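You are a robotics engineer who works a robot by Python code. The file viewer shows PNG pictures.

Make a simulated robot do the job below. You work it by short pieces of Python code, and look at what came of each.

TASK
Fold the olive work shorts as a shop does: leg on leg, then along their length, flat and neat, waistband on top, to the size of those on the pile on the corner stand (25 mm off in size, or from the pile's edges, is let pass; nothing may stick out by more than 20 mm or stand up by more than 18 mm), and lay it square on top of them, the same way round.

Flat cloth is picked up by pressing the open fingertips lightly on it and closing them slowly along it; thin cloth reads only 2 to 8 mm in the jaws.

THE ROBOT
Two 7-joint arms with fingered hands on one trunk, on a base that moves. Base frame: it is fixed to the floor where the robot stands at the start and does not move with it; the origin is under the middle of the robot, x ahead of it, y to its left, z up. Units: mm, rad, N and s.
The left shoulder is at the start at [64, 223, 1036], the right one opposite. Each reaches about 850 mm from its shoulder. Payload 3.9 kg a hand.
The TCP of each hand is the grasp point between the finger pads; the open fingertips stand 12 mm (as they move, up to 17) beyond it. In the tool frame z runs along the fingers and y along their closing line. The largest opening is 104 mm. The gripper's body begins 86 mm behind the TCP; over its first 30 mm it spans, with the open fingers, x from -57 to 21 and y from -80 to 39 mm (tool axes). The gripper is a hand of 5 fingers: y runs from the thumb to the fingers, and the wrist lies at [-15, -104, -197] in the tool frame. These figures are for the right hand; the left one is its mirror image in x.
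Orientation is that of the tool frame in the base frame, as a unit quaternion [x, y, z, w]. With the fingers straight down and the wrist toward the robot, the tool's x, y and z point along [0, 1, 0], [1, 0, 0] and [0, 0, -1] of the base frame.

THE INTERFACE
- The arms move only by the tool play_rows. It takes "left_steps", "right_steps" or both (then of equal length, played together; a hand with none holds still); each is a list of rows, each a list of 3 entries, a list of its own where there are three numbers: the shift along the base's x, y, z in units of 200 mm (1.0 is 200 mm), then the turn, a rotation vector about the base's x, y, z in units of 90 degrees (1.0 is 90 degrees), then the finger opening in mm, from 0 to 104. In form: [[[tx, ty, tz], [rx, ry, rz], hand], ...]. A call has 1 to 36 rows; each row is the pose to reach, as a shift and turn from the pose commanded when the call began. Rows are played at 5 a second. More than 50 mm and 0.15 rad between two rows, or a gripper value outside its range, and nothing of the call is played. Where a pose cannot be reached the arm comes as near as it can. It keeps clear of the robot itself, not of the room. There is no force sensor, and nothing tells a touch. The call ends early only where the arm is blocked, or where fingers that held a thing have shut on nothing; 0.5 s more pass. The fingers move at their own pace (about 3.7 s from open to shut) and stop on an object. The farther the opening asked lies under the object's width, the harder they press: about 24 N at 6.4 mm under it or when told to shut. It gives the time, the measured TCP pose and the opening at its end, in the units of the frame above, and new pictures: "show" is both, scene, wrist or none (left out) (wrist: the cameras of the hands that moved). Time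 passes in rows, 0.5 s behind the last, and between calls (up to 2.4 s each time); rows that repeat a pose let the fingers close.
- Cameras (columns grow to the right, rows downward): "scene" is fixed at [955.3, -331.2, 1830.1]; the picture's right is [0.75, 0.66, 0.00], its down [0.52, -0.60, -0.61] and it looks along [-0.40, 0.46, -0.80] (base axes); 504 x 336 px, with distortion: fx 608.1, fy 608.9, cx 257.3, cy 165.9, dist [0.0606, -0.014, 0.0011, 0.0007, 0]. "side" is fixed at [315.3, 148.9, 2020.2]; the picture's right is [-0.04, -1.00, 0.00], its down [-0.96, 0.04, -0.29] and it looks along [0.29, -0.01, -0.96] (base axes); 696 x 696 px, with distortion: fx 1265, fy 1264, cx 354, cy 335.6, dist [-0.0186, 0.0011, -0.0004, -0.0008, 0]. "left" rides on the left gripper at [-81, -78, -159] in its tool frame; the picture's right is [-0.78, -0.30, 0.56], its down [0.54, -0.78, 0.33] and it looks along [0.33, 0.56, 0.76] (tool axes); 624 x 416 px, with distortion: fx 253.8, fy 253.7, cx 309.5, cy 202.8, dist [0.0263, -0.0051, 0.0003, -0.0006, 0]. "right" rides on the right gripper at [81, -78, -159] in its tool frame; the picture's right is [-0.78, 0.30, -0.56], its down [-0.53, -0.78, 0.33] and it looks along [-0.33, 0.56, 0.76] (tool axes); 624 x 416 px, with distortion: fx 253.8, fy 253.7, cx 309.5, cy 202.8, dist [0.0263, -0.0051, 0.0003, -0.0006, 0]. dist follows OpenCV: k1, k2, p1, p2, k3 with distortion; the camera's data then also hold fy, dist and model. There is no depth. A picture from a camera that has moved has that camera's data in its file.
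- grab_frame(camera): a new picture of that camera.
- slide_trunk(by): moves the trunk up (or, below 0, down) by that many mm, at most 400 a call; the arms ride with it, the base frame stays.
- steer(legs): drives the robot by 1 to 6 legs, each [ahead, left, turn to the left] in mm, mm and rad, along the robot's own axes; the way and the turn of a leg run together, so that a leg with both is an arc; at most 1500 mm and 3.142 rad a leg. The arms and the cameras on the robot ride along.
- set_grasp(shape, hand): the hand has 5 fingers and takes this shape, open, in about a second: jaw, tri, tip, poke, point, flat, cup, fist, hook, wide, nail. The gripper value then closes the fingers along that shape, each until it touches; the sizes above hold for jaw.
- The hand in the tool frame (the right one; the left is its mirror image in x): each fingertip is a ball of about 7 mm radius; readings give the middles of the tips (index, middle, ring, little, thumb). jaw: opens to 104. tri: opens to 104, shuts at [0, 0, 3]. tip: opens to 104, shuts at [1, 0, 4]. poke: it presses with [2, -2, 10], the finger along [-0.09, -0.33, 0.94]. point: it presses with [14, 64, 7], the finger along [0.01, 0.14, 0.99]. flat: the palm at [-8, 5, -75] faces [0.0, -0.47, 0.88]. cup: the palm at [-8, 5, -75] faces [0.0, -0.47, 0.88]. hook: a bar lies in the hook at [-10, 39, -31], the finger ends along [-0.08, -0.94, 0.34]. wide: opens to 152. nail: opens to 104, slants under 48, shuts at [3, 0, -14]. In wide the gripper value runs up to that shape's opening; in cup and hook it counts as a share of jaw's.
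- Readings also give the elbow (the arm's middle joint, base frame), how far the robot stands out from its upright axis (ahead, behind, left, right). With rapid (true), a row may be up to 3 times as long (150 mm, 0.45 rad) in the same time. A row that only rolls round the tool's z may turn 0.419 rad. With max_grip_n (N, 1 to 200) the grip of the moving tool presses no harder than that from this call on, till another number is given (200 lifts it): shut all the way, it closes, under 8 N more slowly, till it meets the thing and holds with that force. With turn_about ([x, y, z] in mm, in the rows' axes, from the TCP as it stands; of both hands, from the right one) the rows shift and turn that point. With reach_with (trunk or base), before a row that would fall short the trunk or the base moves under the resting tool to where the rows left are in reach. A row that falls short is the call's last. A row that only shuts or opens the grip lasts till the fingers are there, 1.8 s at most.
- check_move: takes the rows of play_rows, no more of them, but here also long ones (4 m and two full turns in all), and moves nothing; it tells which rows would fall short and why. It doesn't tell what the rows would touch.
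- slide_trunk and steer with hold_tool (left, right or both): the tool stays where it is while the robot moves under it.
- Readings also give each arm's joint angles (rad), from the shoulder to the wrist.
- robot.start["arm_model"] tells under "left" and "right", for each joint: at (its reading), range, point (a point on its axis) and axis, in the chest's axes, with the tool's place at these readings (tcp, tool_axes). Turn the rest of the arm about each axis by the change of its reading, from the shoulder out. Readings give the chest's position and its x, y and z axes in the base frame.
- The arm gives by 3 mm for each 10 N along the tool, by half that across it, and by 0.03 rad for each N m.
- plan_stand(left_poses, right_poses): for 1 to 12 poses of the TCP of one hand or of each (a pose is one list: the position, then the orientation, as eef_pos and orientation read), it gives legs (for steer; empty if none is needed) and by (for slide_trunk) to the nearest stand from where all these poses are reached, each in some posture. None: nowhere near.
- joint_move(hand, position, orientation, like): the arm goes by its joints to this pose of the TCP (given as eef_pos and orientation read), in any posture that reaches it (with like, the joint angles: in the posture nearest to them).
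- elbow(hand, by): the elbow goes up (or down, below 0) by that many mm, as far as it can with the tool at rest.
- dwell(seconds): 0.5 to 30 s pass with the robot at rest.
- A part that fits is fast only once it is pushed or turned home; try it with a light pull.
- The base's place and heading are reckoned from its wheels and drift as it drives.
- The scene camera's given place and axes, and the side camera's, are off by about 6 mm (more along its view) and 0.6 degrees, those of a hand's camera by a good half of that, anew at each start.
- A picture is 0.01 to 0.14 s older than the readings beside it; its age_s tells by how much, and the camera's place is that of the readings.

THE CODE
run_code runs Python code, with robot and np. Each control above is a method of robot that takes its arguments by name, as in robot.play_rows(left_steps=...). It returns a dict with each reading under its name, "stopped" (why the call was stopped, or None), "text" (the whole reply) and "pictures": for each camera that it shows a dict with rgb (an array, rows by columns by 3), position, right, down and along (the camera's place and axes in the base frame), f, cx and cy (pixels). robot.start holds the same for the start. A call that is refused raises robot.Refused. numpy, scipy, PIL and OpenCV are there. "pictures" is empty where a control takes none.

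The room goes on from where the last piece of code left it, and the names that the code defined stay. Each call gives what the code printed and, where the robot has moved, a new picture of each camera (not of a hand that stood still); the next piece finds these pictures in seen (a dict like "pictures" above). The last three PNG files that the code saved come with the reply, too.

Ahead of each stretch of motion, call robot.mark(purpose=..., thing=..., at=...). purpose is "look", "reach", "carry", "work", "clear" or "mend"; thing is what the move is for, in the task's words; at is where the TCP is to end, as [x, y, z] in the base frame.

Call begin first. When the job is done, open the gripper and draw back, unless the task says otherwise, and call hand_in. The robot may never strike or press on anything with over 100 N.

Request:
begin()

```text
The code runs in /workdir/runs/start0.
time_s: 0.0
left_eef_pos: [523.1, 341.0, 1074.8]
left_orientation: [0.705, 0.709, -0.002, 0.001]
left_opening: 103.7
left_shape: jaw
left_fingertips: [[-5.8, 57.8, 3.2], [11.3, 59.0, 3.7], [28.1, 60.0, -0.3], [43.3, 57.1, -18.3], [-0.5, -59.0, 2.1]]
left_joint angles: [1.997, 1.068, -1.093, 1.702, 1.393, -1.71, 0.581]
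left_elbow: [230.0, 501.0, 1085.0]
right_eef_pos: [433.8, -52.5, 1084.7]
right_orientation: [0.707, 0.707, -0.001, -0.001]
right_opening: 103.7
right_shape: jaw
right_fingertips: [[5.7, 58.0, 2.9], [-11.0, 58.8, 4.1], [-27.6, 59.1, 0.0], [-42.0, 57.4, -19.2], [0.0, -59.1, 2.0]]
right_joint angles: [2.393, 0.501, -1.431, 1.925, -1.534, 1.698, -1.714]
right_elbow: [301.0, -363.0, 1214.0]
trunk travel left (down, up): [-162.0, 230.0]
robot x, y, heading: [-2.9, -1.0, -0.003]
stands out: [600.0, 430.0, 580.0, 430.0]
chest position: [26.1, 1.2, 1042.3]
chest axes: [[0.982, -0.0002, -0.1888], [0.0, 1.0, -0.0012], [0.1888, 0.0012, 0.982]]
at 0 s; pictures: scene, right, left, side
```

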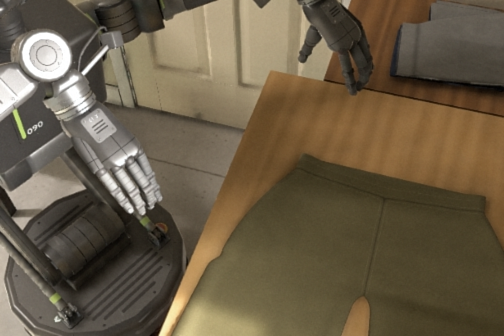

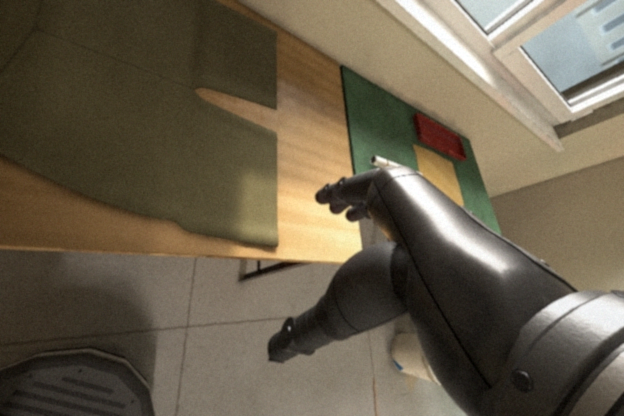

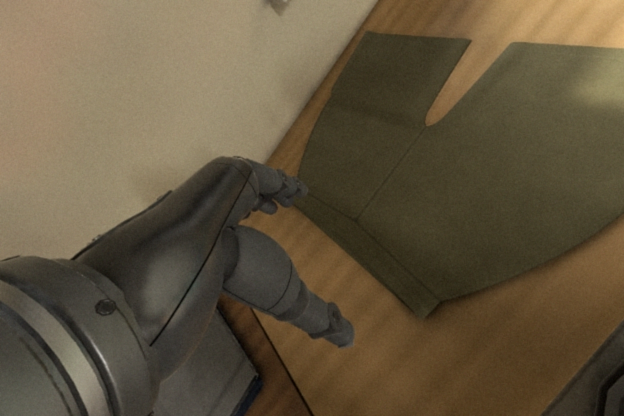

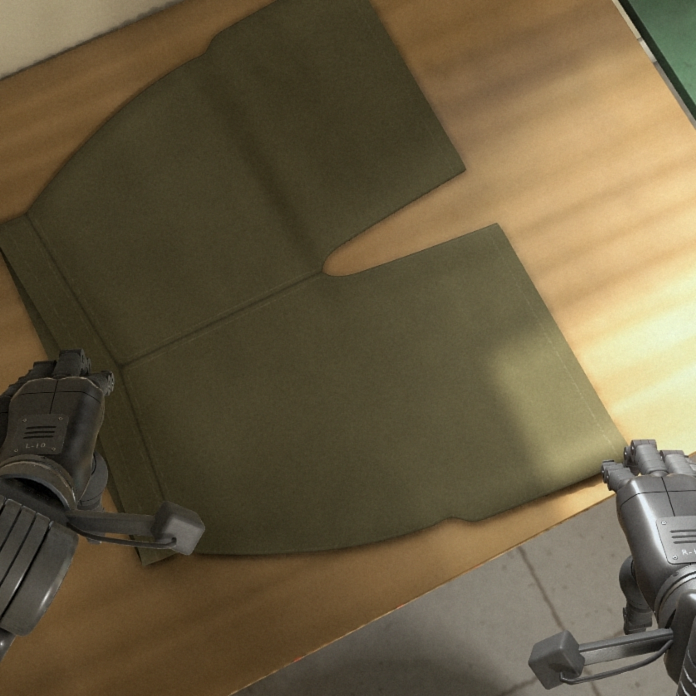

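```python
import numpy as np, cv2
from PIL import Image
s=robot.start
print(s.keys())
for k,p in s['pictures'].items():
    print(k,{a:(b if a!='rgb' else b.shape) for a,b in p.items()})
print(s['arm_model'])
print(s['text'])
P0=s['pictures']
Image.fromarray(P0['scene']['rgb']).resize((1512,1008),Image.LANCZOS).save('scene.png')
Image.fromarray(P0['left']['rgb']).resize((1560,1040),Image.LANCZOS).save('left.png')
Image.fromarray(P0['right']['rgb']).resize((1560,1040),Image.LANCZOS).save('right.png')
```

```text
dict_keys(['stopped', 'text', 'time_s', 'left_eef_pos', 'left_orientation', 'left_opening', 'left_shape', 'left_fingertips', 'left_joint angles', 'left_elbow', 'right_eef_pos', 'right_orientation', 'right_opening', 'right_shape', 'right_fingertips', 'right_joint angles', 'right_elbow', 'trunk travel left (down, up)', 'robot x, y, heading', 'stands out', 'chest position', 'chest axes', 'pictures', 'arm_model'])
scene {'position': array([ 955.3, -331.2, 1830.1]), 'right': array([0.7522, 0.6589, 0.    ]), 'down': array([ 0.5243, -0.5985, -0.6057]), 'along': array([-0.3991,  0.4556, -0.7957]), 'f': 608.1, 'cx': 257.3, 'cy': 165.9, 'fy': 608.9, 'dist': array([ 0.0606, -0.014 ,  0.0011,  0.0007,  0.    ]), 'model': 'radial', 'age_s': 0.126, 'rgb': (336, 504, 3)}
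right {'position': array([ 354.4,   28.2, 1245. ]), 'right': array([ 0.2973, -0.7762,  0.556 ]), 'down': array([-0.777 , -0.5351, -0.3317]), 'along': array([ 0.555 , -0.3334, -0.7621]), 'f': 253.8, 'cx': 309.5, 'cy': 202.8, 'fy': 253.7, 'dist': array([ 0.0263, -0.0051,  0.0003, -0.0006,  0.    ]), 'model': 'radial', 'age_s': 0.097, 'rgb': (416, 624, 3)}
left {'position': array([ 443.9,  259.9, 1235.6]), 'right': array([-0.2924, -0.7802, -0.5529]), 'down': array([-0.7801,  0.529 , -0.3339]), 'along': array([ 0.553 ,  0.3336, -0.7634]), 'f': 253.8, 'cx': 309.5, 'cy': 202.8, 'fy': 253.7, 'dist': array([ 0.0263, -0.0051,  0.0003, -0.0006,  0.    ]), 'model': 'radial', 'age_s': 0.118, 'rgb': (416, 624, 3)}
side {'position': array([ 315.3,  148.9, 2020.2]), 'right': array([-0.0421, -0.9991,  0.    ]), 'down': array([-0.9563,  0.0403, -0.2894]), 'along': array([ 0.2892, -0.0122, -0.9572]), 'f': 1265.0, 'cx': 354.0, 'cy': 335.6, 'fy': 1264.0, 'dist': array([-0.0186,  0.0011, -0.0004, -0.0008,  0.    ]), 'model': 'radial', 'age_s': 0.117, 'rgb': (696, 696, 3)}
{'left': {'at': [1.99666, 1.06727, -1.0917, 1.701, 1.39347, -1.70972, 0.58032], 'range': [[-1.15192, 2.96706], [-0.40143, 2.56563], [-2.56563, 2.56563], [0.03491, 2.51327], [-2.86234, 2.86234], [-2.00713, 2.00713], [-3.00197, 3.00197]], 'point': [[38.0, 152.3, 0.5], [38.0, 221.8, 0.6], [81.1, 307.9, 20.4], [192.0, 500.1, 81.3], [246.1, 464.2, 155.9], [339.6, 353.4, 301.6], [380.4, 353.5, 264.8]], 'axis': [[0.0002, -1.0, -0.0012], [-0.4148, -0.0012, 0.9099], [-0.4388, -0.8758, -0.2011], [0.7355, -0.2215, -0.6403], [-0.4549, 0.5389, -0.709], [-0.3644, -0.839, -0.404], [-0.7418, -0.0008, 0.6706]], 'slides': [False, False, False, False, False, False, False], 'tcp': [479.5, 338.4, 127.7], 'tool_axes': [[-0.004, 1.0, -0.0033], [0.982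, 0.0045, 0.1888], [0.1888, -0.0025, -0.982]]}, 'right': {'at': [2.39354, 0.50039, -1.43134, 1.92527, -1.53345, 1.6989, -1.71374], 'range': [[-1.15192, 2.96706], [-0.40143, 2.56563], [-2.56563, 2.56563], [0.03491, 2.51327], [-2.86234, 2.86234], [-2.00713, 2.00713], [-3.00197, 3.00197]], 'point': [[38.0, -154.8, 0.2], [38.1, -224.3, 0.1], [96.6, -271.5, 63.4], [237.6, -364.3, 219.8], [250.3, -272.4, 253.7], [250.3, -70.6, 293.4], [291.1, -70.5, 256.5]], 'axis': [[0.0002, -1.0, -0.0012], [0.7342, 0.001, -0.6789], [0.5958, -0.4804, 0.6436], [-0.7723, -0.1228, 0.6232], [-0.0002, 0.9812, 0.1932], [-0.6636, 0.1444, -0.734], [0.742, 0.0019, -0.6704]], 'slides': [False, False, False, False, False, False, False], 'tcp': [390.2, -55.1, 119.5], 'tool_axes': [[-0.0001, 1.0, 0.0028], [0.982, -0.0004, 0.1891], [0.1891, 0.0027, -0.982]]}}
time_s: 0.0
left_eef_pos: [523.1, 341.0, 1074.8]
left_orientation: [0.705, 0.709, -0.002, 0.001]
left_opening: 103.7
left_shape: jaw
left_fingertips: [[-5.8, 57.8, 3.2], [11.3, 59.0, 3.7], [28.1, 60.0, -0.3], [43.3, 57.1, -18.3], [-0.5, -59.0, 2.1]]
left_joint angles: [1.997, 1.068, -1.093, 1.702, 1.393, -1.71, 0.581]
left_elbow: [230.0, 501.0, 1085.0]
right_eef_pos: [433.8, -52.5, 1084.7]
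right_orientation: [0.707, 0.707, -0.001, -0.001]
right_opening: 103.7
right_shape: jaw
right_fingertips: [[5.7, 58.0, 2.9], [-11.0, 58.8, 4.1], [-27.6, 59.1, 0.0], [-42.0, 57.4, -19.2], [0.0, -59.1, 2.0]]
right_joint angles: [2.393, 0.501, -1.431, 1.925, -1.534, 1.698, -1.714]
right_elbow: [301.0, -363.0, 1214.0]
trunk travel left (down, up): [-162.0, 230.0]
robot x, y, heading: [-2.9, -1.0, -0.003]
stands out: [600.0, 430.0, 580.0, 430.0]
chest position: [26.1, 1.2, 1042.3]
chest axes: [[0.982, -0.0002, -0.1888], [0.0, 1.0, -0.0012], [0.1888, 0.0012, 0.982]]
at 0 s; pictures: scene.png, left.png, right.png
```

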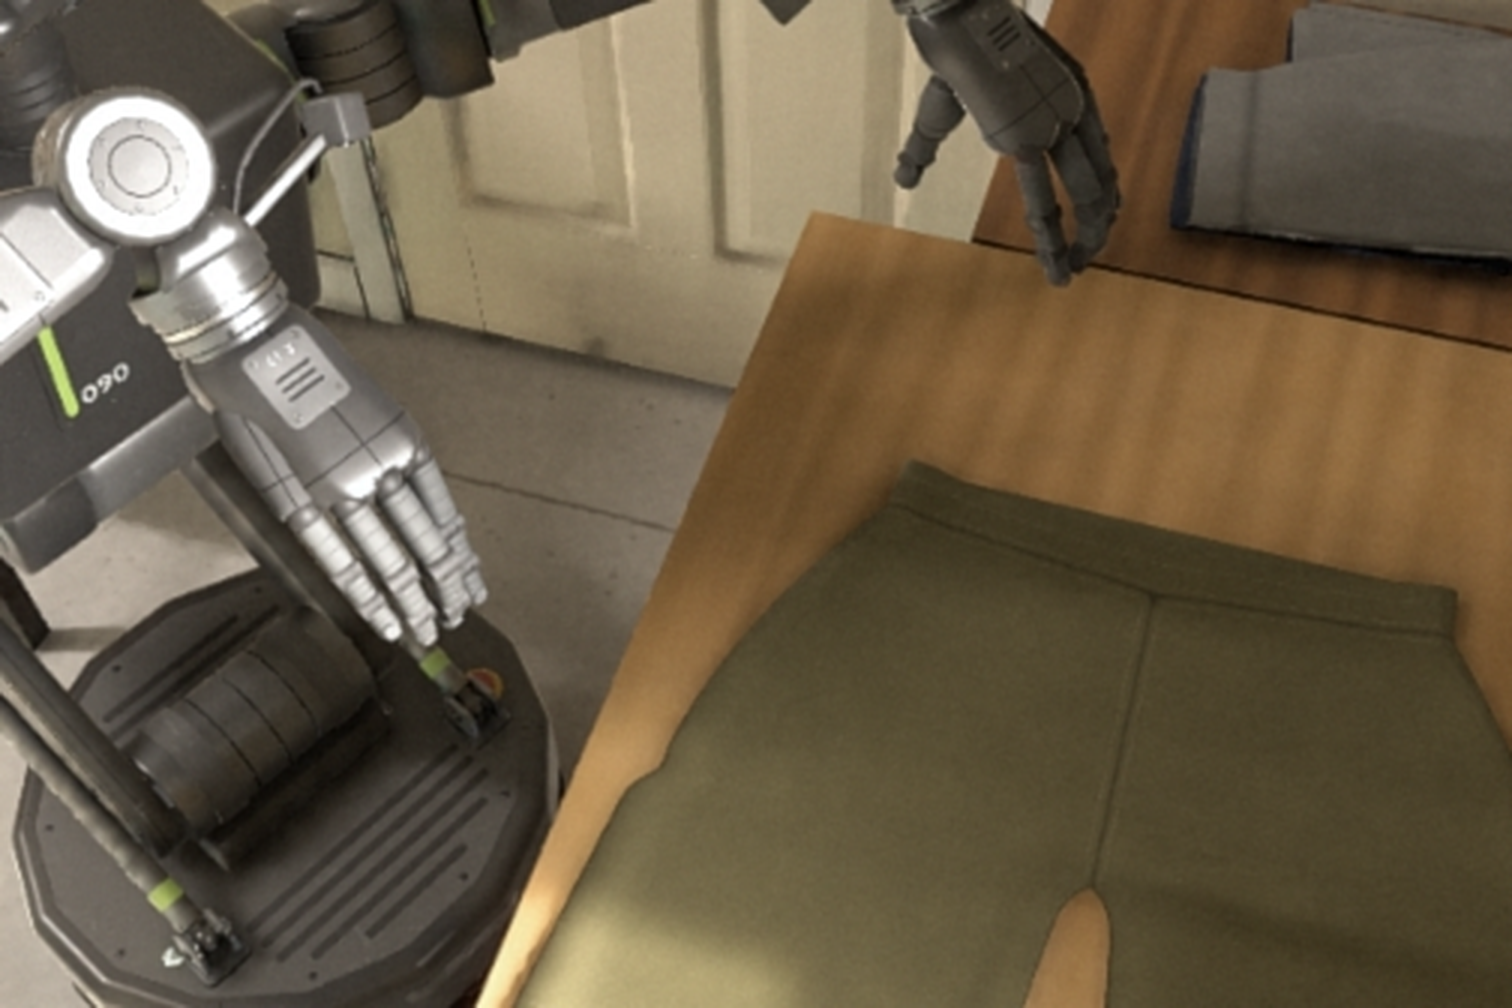

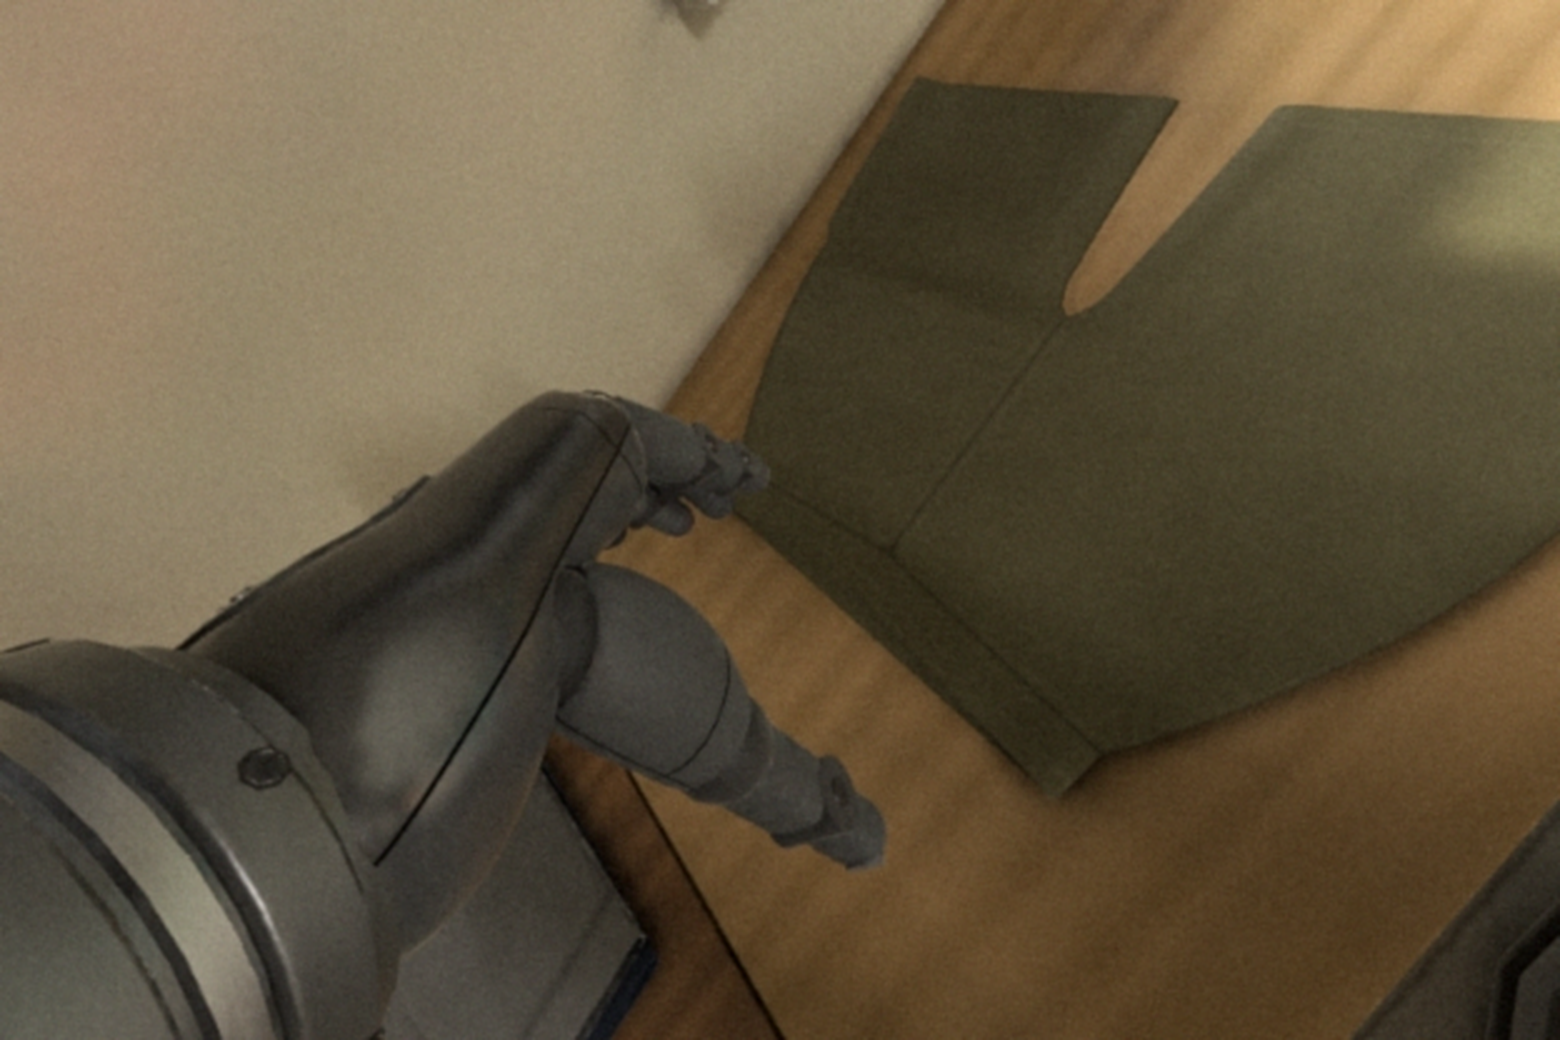

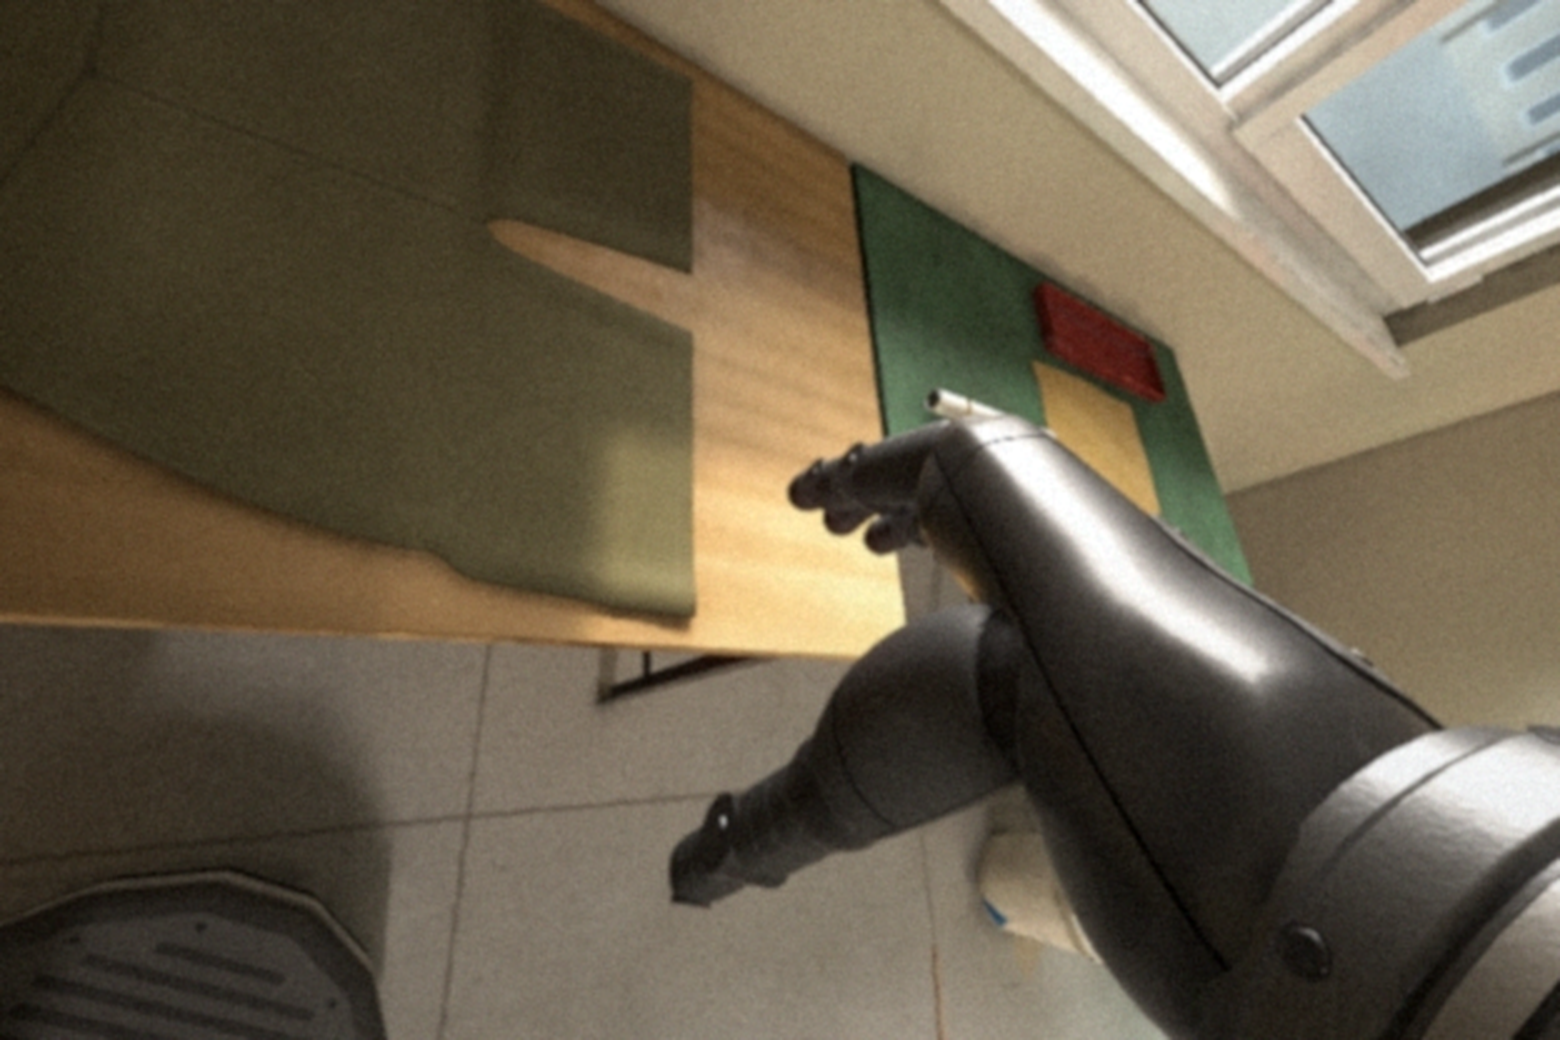

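```python
def K(p): return np.array([[p['f'],0,p['cx']],[0,p.get('fy',p['f']),p['cy']],[0,0,1.]])
def Rm(p): return np.array([p['right'],p['down'],p['along']],float)
def ray(p,uv):
    uv=np.array(uv,float).reshape(-1,1,2)
    n=cv2.undistortPoints(uv,K(p),np.array(p['dist'],float)).reshape(-1,2)
    d=np.c_[n,np.ones(len(n))]@Rm(p)
    return d/np.linalg.norm(d,axis=1,keepdims=True)
def onz(p,uv,z):
    d=ray(p,uv); o=np.array(p['position'],float)
    return np.squeeze(o+d*((z-o[2])/d[:,2])[:,None])
def proj(p,X):
    X=np.array(X,float).reshape(-1,3)
    c=(X-np.array(p['position']))@Rm(p).T
    uv,_=cv2.projectPoints(c.reshape(-1,1,3),np.zeros(3),np.zeros(3),K(p),np.array(p['dist'],float))
    return np.squeeze(uv)
def tri(obs):
    A=np.zeros((3,3));b=np.zeros(3)
    L=[]
    for p,uv in obs:
        d=ray(p,uv)[0];o=np.array(p['position'],float)
        M=np.eye(3)-np.outer(d,d);A+=M;b+=M@o;L.append((M,o))
    X=np.linalg.solve(A,b)
    return X,[round(float(np.linalg.norm(M@(X-o))),1) for M,o in L]
def crop(p,box,sc,name,gain=1.0):
    x0,y0,x1,y1=box
    im=Image.fromarray(np.clip(p['rgb'][y0:y1,x0:x1].astype(float)*gain,0,255).astype(np.uint8)).resize(((x1-x0)*sc,(y1-y0)*sc),Image.BICUBIC)
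    im.save(name)
sc,sd,lf,rt=P0['scene'],P0['side'],P0['left'],P0['right']
def u(x,y,k): return ((x+.5)/k-.5,(y+.5)/k-.5)
print('crotch',tri([(sc,u(1092,887,3)),(sd,(323,270)),(lf,u(1066,314,2.5)),(rt,u(488,226,2.5))]))
print('seam/waist',tri([(sc,u(1154,598,3)),(sd,(120,367)),(lf,u(892,549,2.5)),(rt,u(92,72,2.5))]))
print('near waist corner',tri([(sc,u(910,461,3)),(sd,(143,566)),(lf,u(1058,799,2.5))]))
print('far leg inner hem',tri([(sd,(466,170)),(lf,u(1180,99,2.5)),(rt,u(692,274,2.5))]))
print('near leg inner hem',tri([(sd,(498,223)),(lf,u(1280,106,2.5)),(rt,u(692,333,2.5))]))
print('far leg outer hem',tri([(lf,u(916,78,2.5)),(rt,u(692,80,2.5))]))
print('table corner',tri([(sc,u(810,212,3)),(sc,u(810,212,3))]) if 0 else '')
Image.fromarray(np.clip(sd['rgb']*1.5,0,255).astype(np.uint8)).resize((1392,1392),Image.BICUBIC).save('side.png')
```

```text
crotch (array([771.2160347 , 167.07422197, 775.55737914]), [8.9, 8.0, 2.5, 3.7])
seam/waist (array([676.49624313, 378.46447509, 772.00949217]), [7.8, 8.5, 2.3, 1.5])
near waist corner (array([472.42984136, 354.44800203, 775.49791252]), [12.7, 9.1, 4.0])
far leg inner hem (array([873.33503209,   7.76401267, 783.07606537]), [5.0, 6.4, 3.2])
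near leg inner hem (array([813.10524503, -23.06325338, 778.05907306]), [4.7, 5.8, 2.6])
far leg outer hem (array([1155.82653225,  123.80461586,  770.48892728]), [0.6, 0.6])
table corner
at 0 s; pictures: side.png
```

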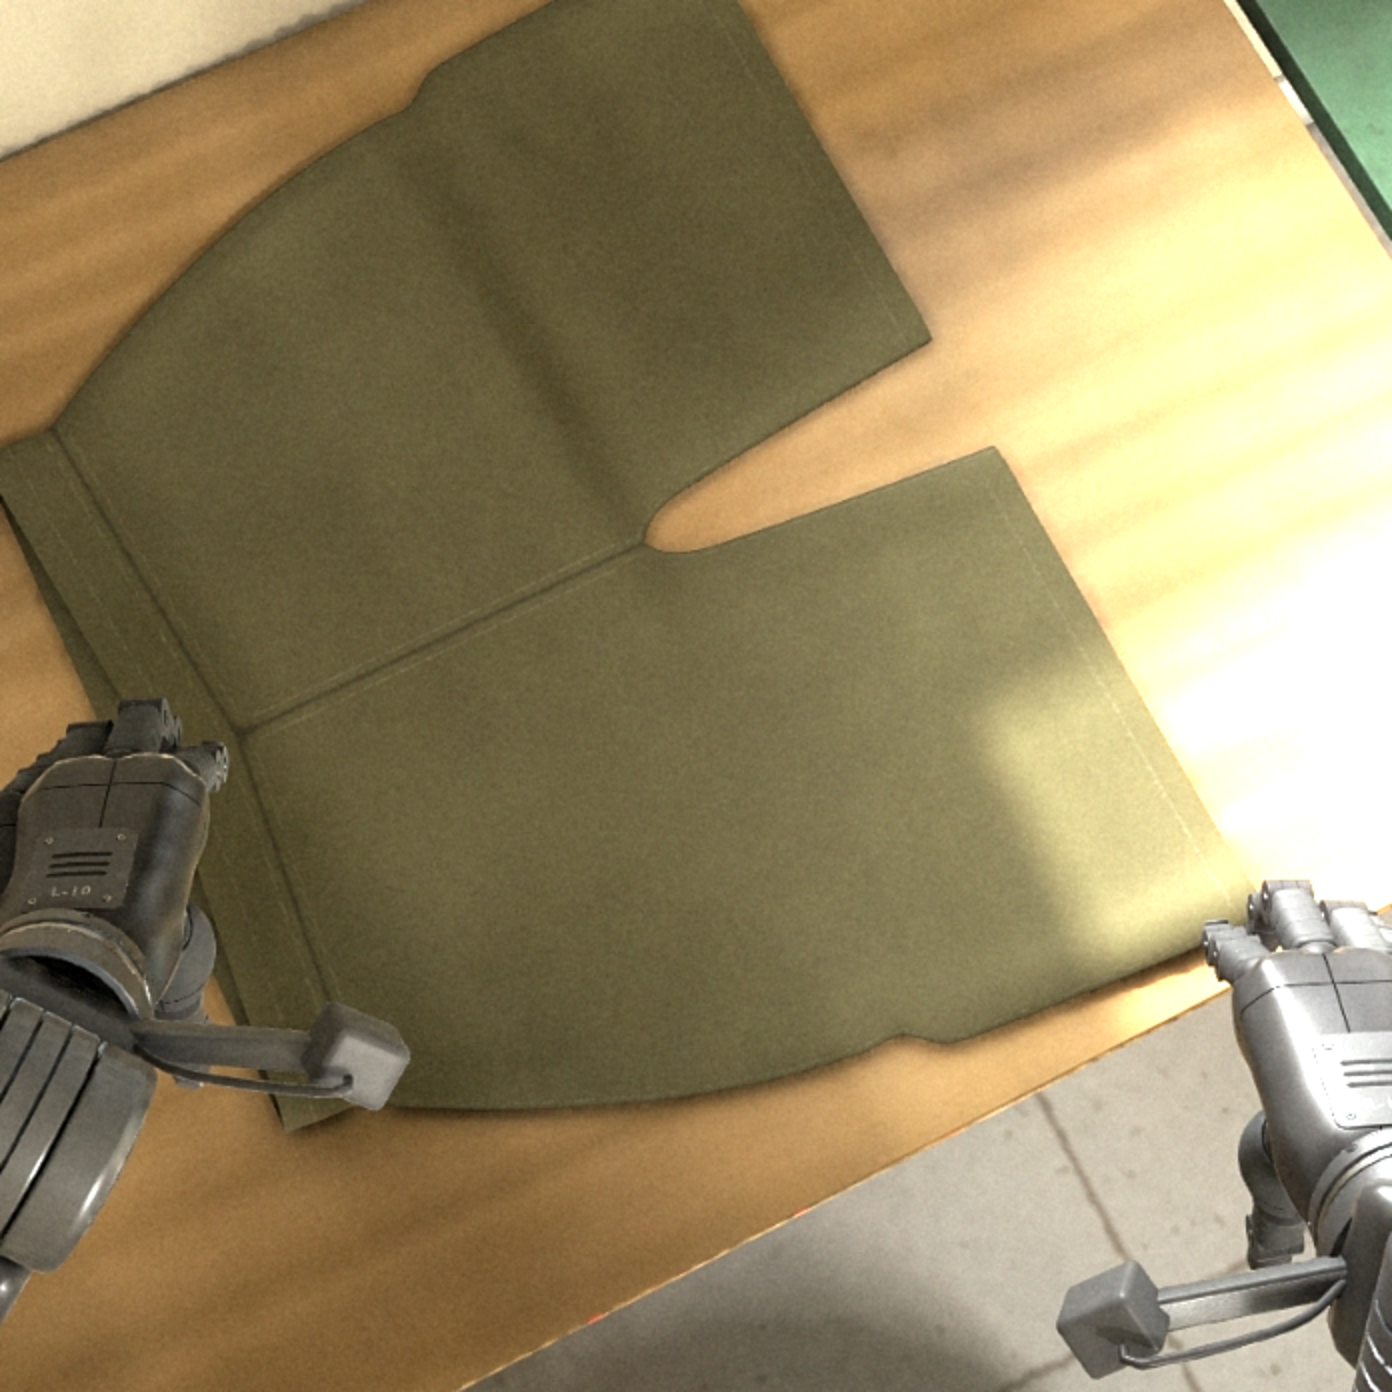

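```python
def ortho(p,z,xr=(200,1300),yr=(-400,1100),s=1.0,gain=1.3,grid=100):
    xs=np.arange(xr[1],xr[0],-1/s); ys=np.arange(yr[1],yr[0],-1/s)
    X,Y=np.meshgrid(xs,ys,indexing='ij')
    Pw=np.stack([X,Y,np.full_like(X,z)],-1).reshape(-1,3)
    c=(Pw-np.array(p['position']))@Rm(p).T
    x=c[:,0]/c[:,2];y=c[:,1]/c[:,2];r2=x*x+y*y
    k1,k2,p1,p2,k3=p['dist']
    f=1+k1*r2+k2*r2**2
    xd=x*f+2*p1*x*y+p2*(r2+2*x*x); yd=y*f+p1*(r2+2*y*y)+2*p2*x*y
    U=xd*p['f']+p['cx'];V=yd*p['fy']+p['cy']
    bad=(c[:,2]<=10)|(r2>3.5); U[bad]=-100;V[bad]=-100
    im=cv2.remap(p['rgb'],U.reshape(X.shape).astype(np.float32),V.reshape(X.shape).astype(np.float32),cv2.INTER_CUBIC)
    im=np.clip(im.astype(float)*gain,0,255).astype(np.uint8)
    if grid:
        for gx in range(int(np.ceil(xr[0]/grid))*grid,xr[1],grid):
            r=int((xr[1]-gx)*s); ov=im.copy(); cv2.line(ov,(0,r),(im.shape[1],r),(0,255,255),1); im=cv2.addWeighted(ov,.3,im,.7,0); cv2.putText(im,str(gx),(2,r-2),0,0.45,(0,255,255),1)
        for gy in range(int(np.ceil(yr[0]/grid))*grid,yr[1],grid):
            cc=int((yr[1]-gy)*s); ov=im.copy(); cv2.line(ov,(cc,0),(cc,im.shape[0]),(0,255,255),1); im=cv2.addWeighted(ov,.3,im,.7,0); cv2.putText(im,str(gy),(cc+2,12),0,0.45,(0,255,255),1)
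    return im
Image.fromarray(ortho(sc,772)).save('a.png')
Image.fromarray(ortho(lf,772)).save('b.png')
Image.fromarray(ortho(rt,772)).save('c.png')
```

```text
at 0 s; pictures: a.png, b.png, c.png
```

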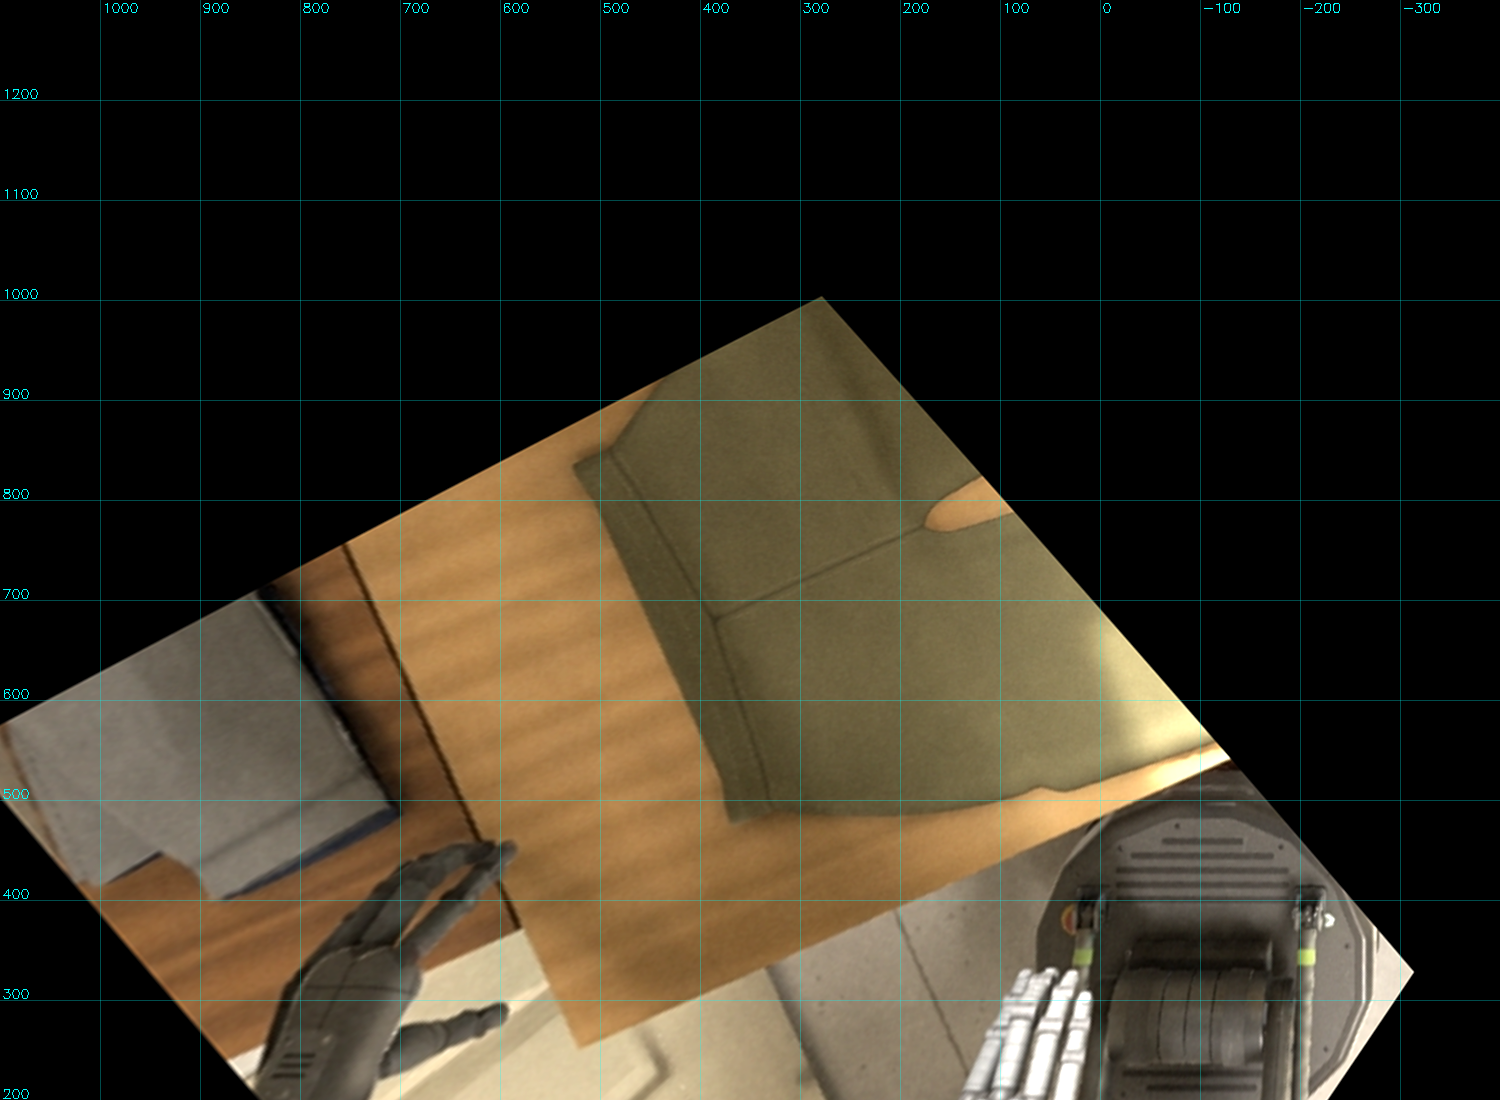

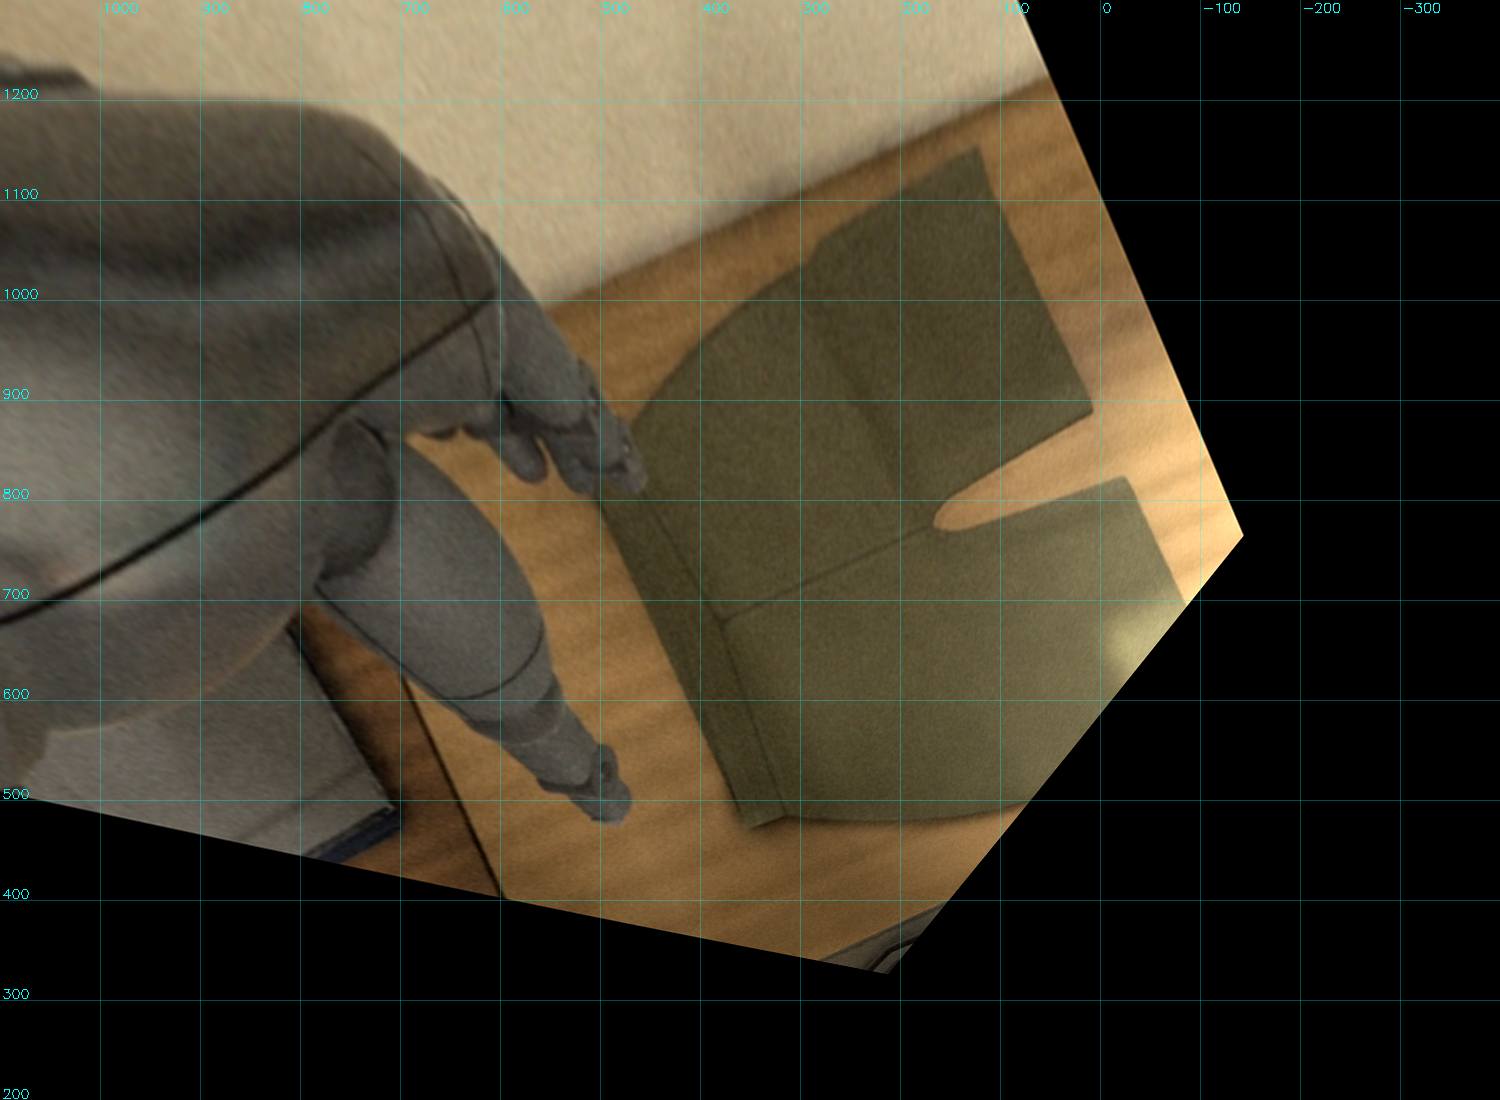

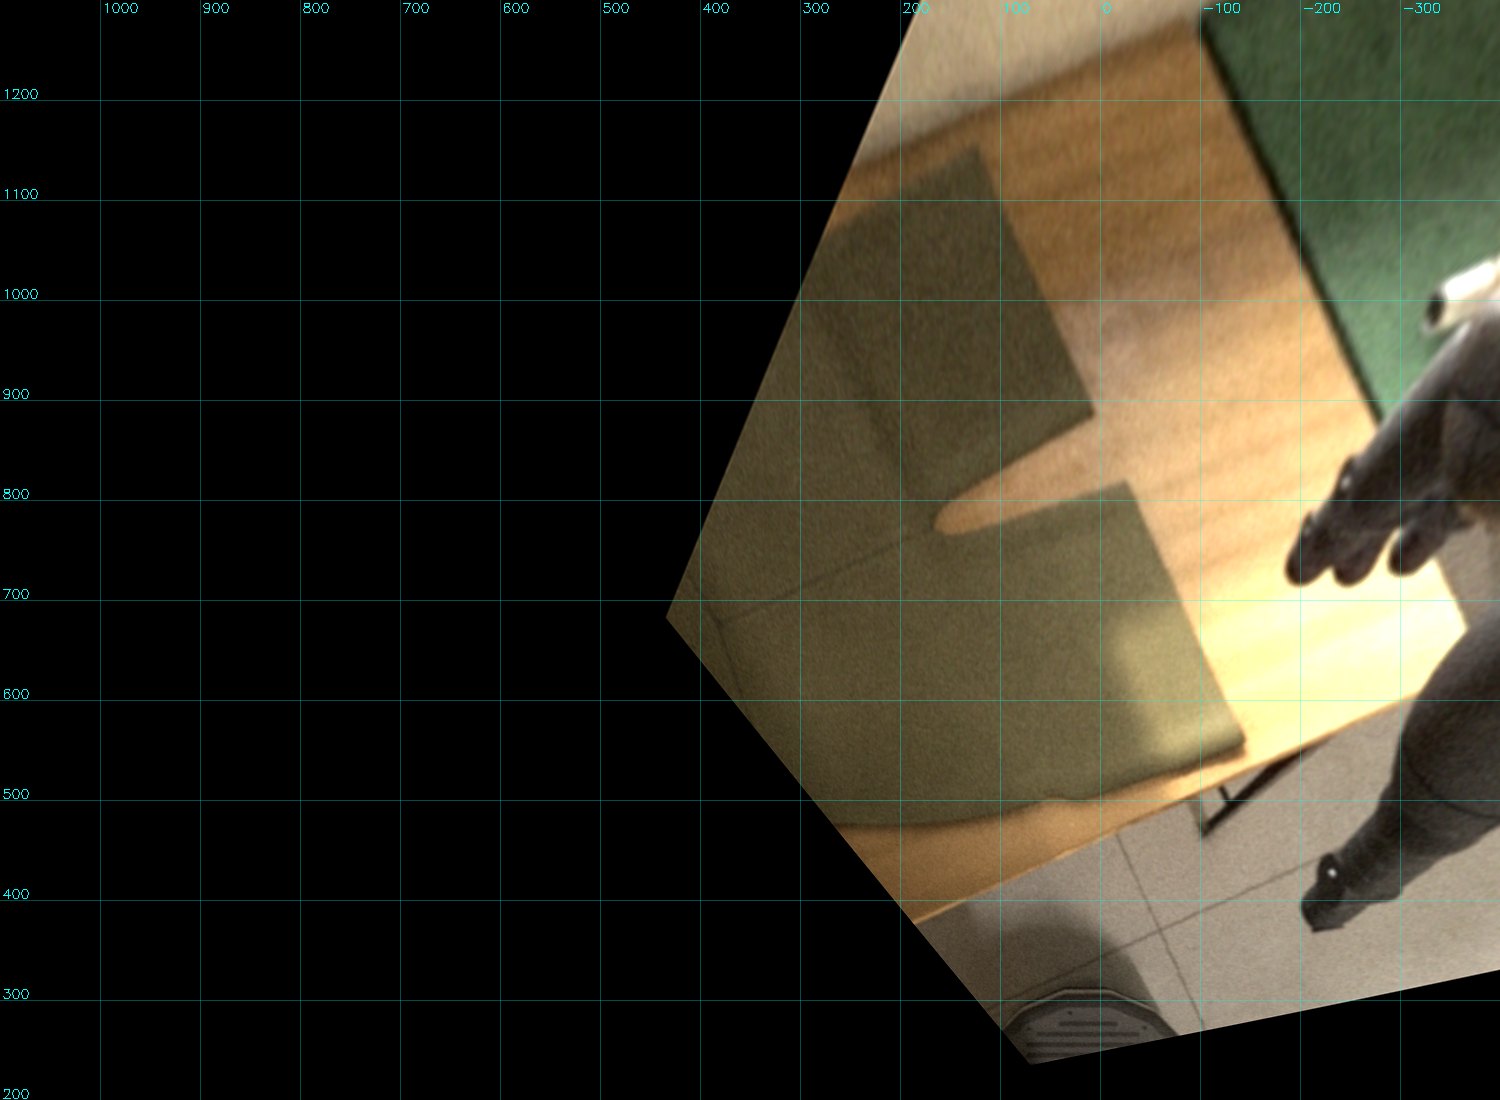

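```python
TH=np.radians(23.6)
U=np.array([np.cos(TH),np.sin(TH),0]);V=np.array([-np.sin(TH),np.cos(TH),0]);Z=np.array([0,0,1.])
def W(u_,v_,z_): return u_*U+v_*V+z_*Z
def T(X): X=np.array(X,float); return np.stack([X@U,X@V,X@Z],-1)
def orthoT(p,z,ur=(400,1200),vr=(-650,850),s=1.0,gain=1.3,grid=100):
    q=dict(p); q['position']=T(p['position']); 
    for k in('right','down','along'): q[k]=T(p[k])
    return ortho(q,z,ur,vr,s,gain,grid)
crop(sc,(360,0,504,110),9,'a.png',1.8)
crop(lf,(130,280,320,416),7,'b.png',2.0)
Image.fromarray(orthoT(sd,773,(400,1200),(-500,250),1.7,1.6,50)).save('c.png')
```

```text
at 0 s; pictures: a.png, b.png, c.png
```

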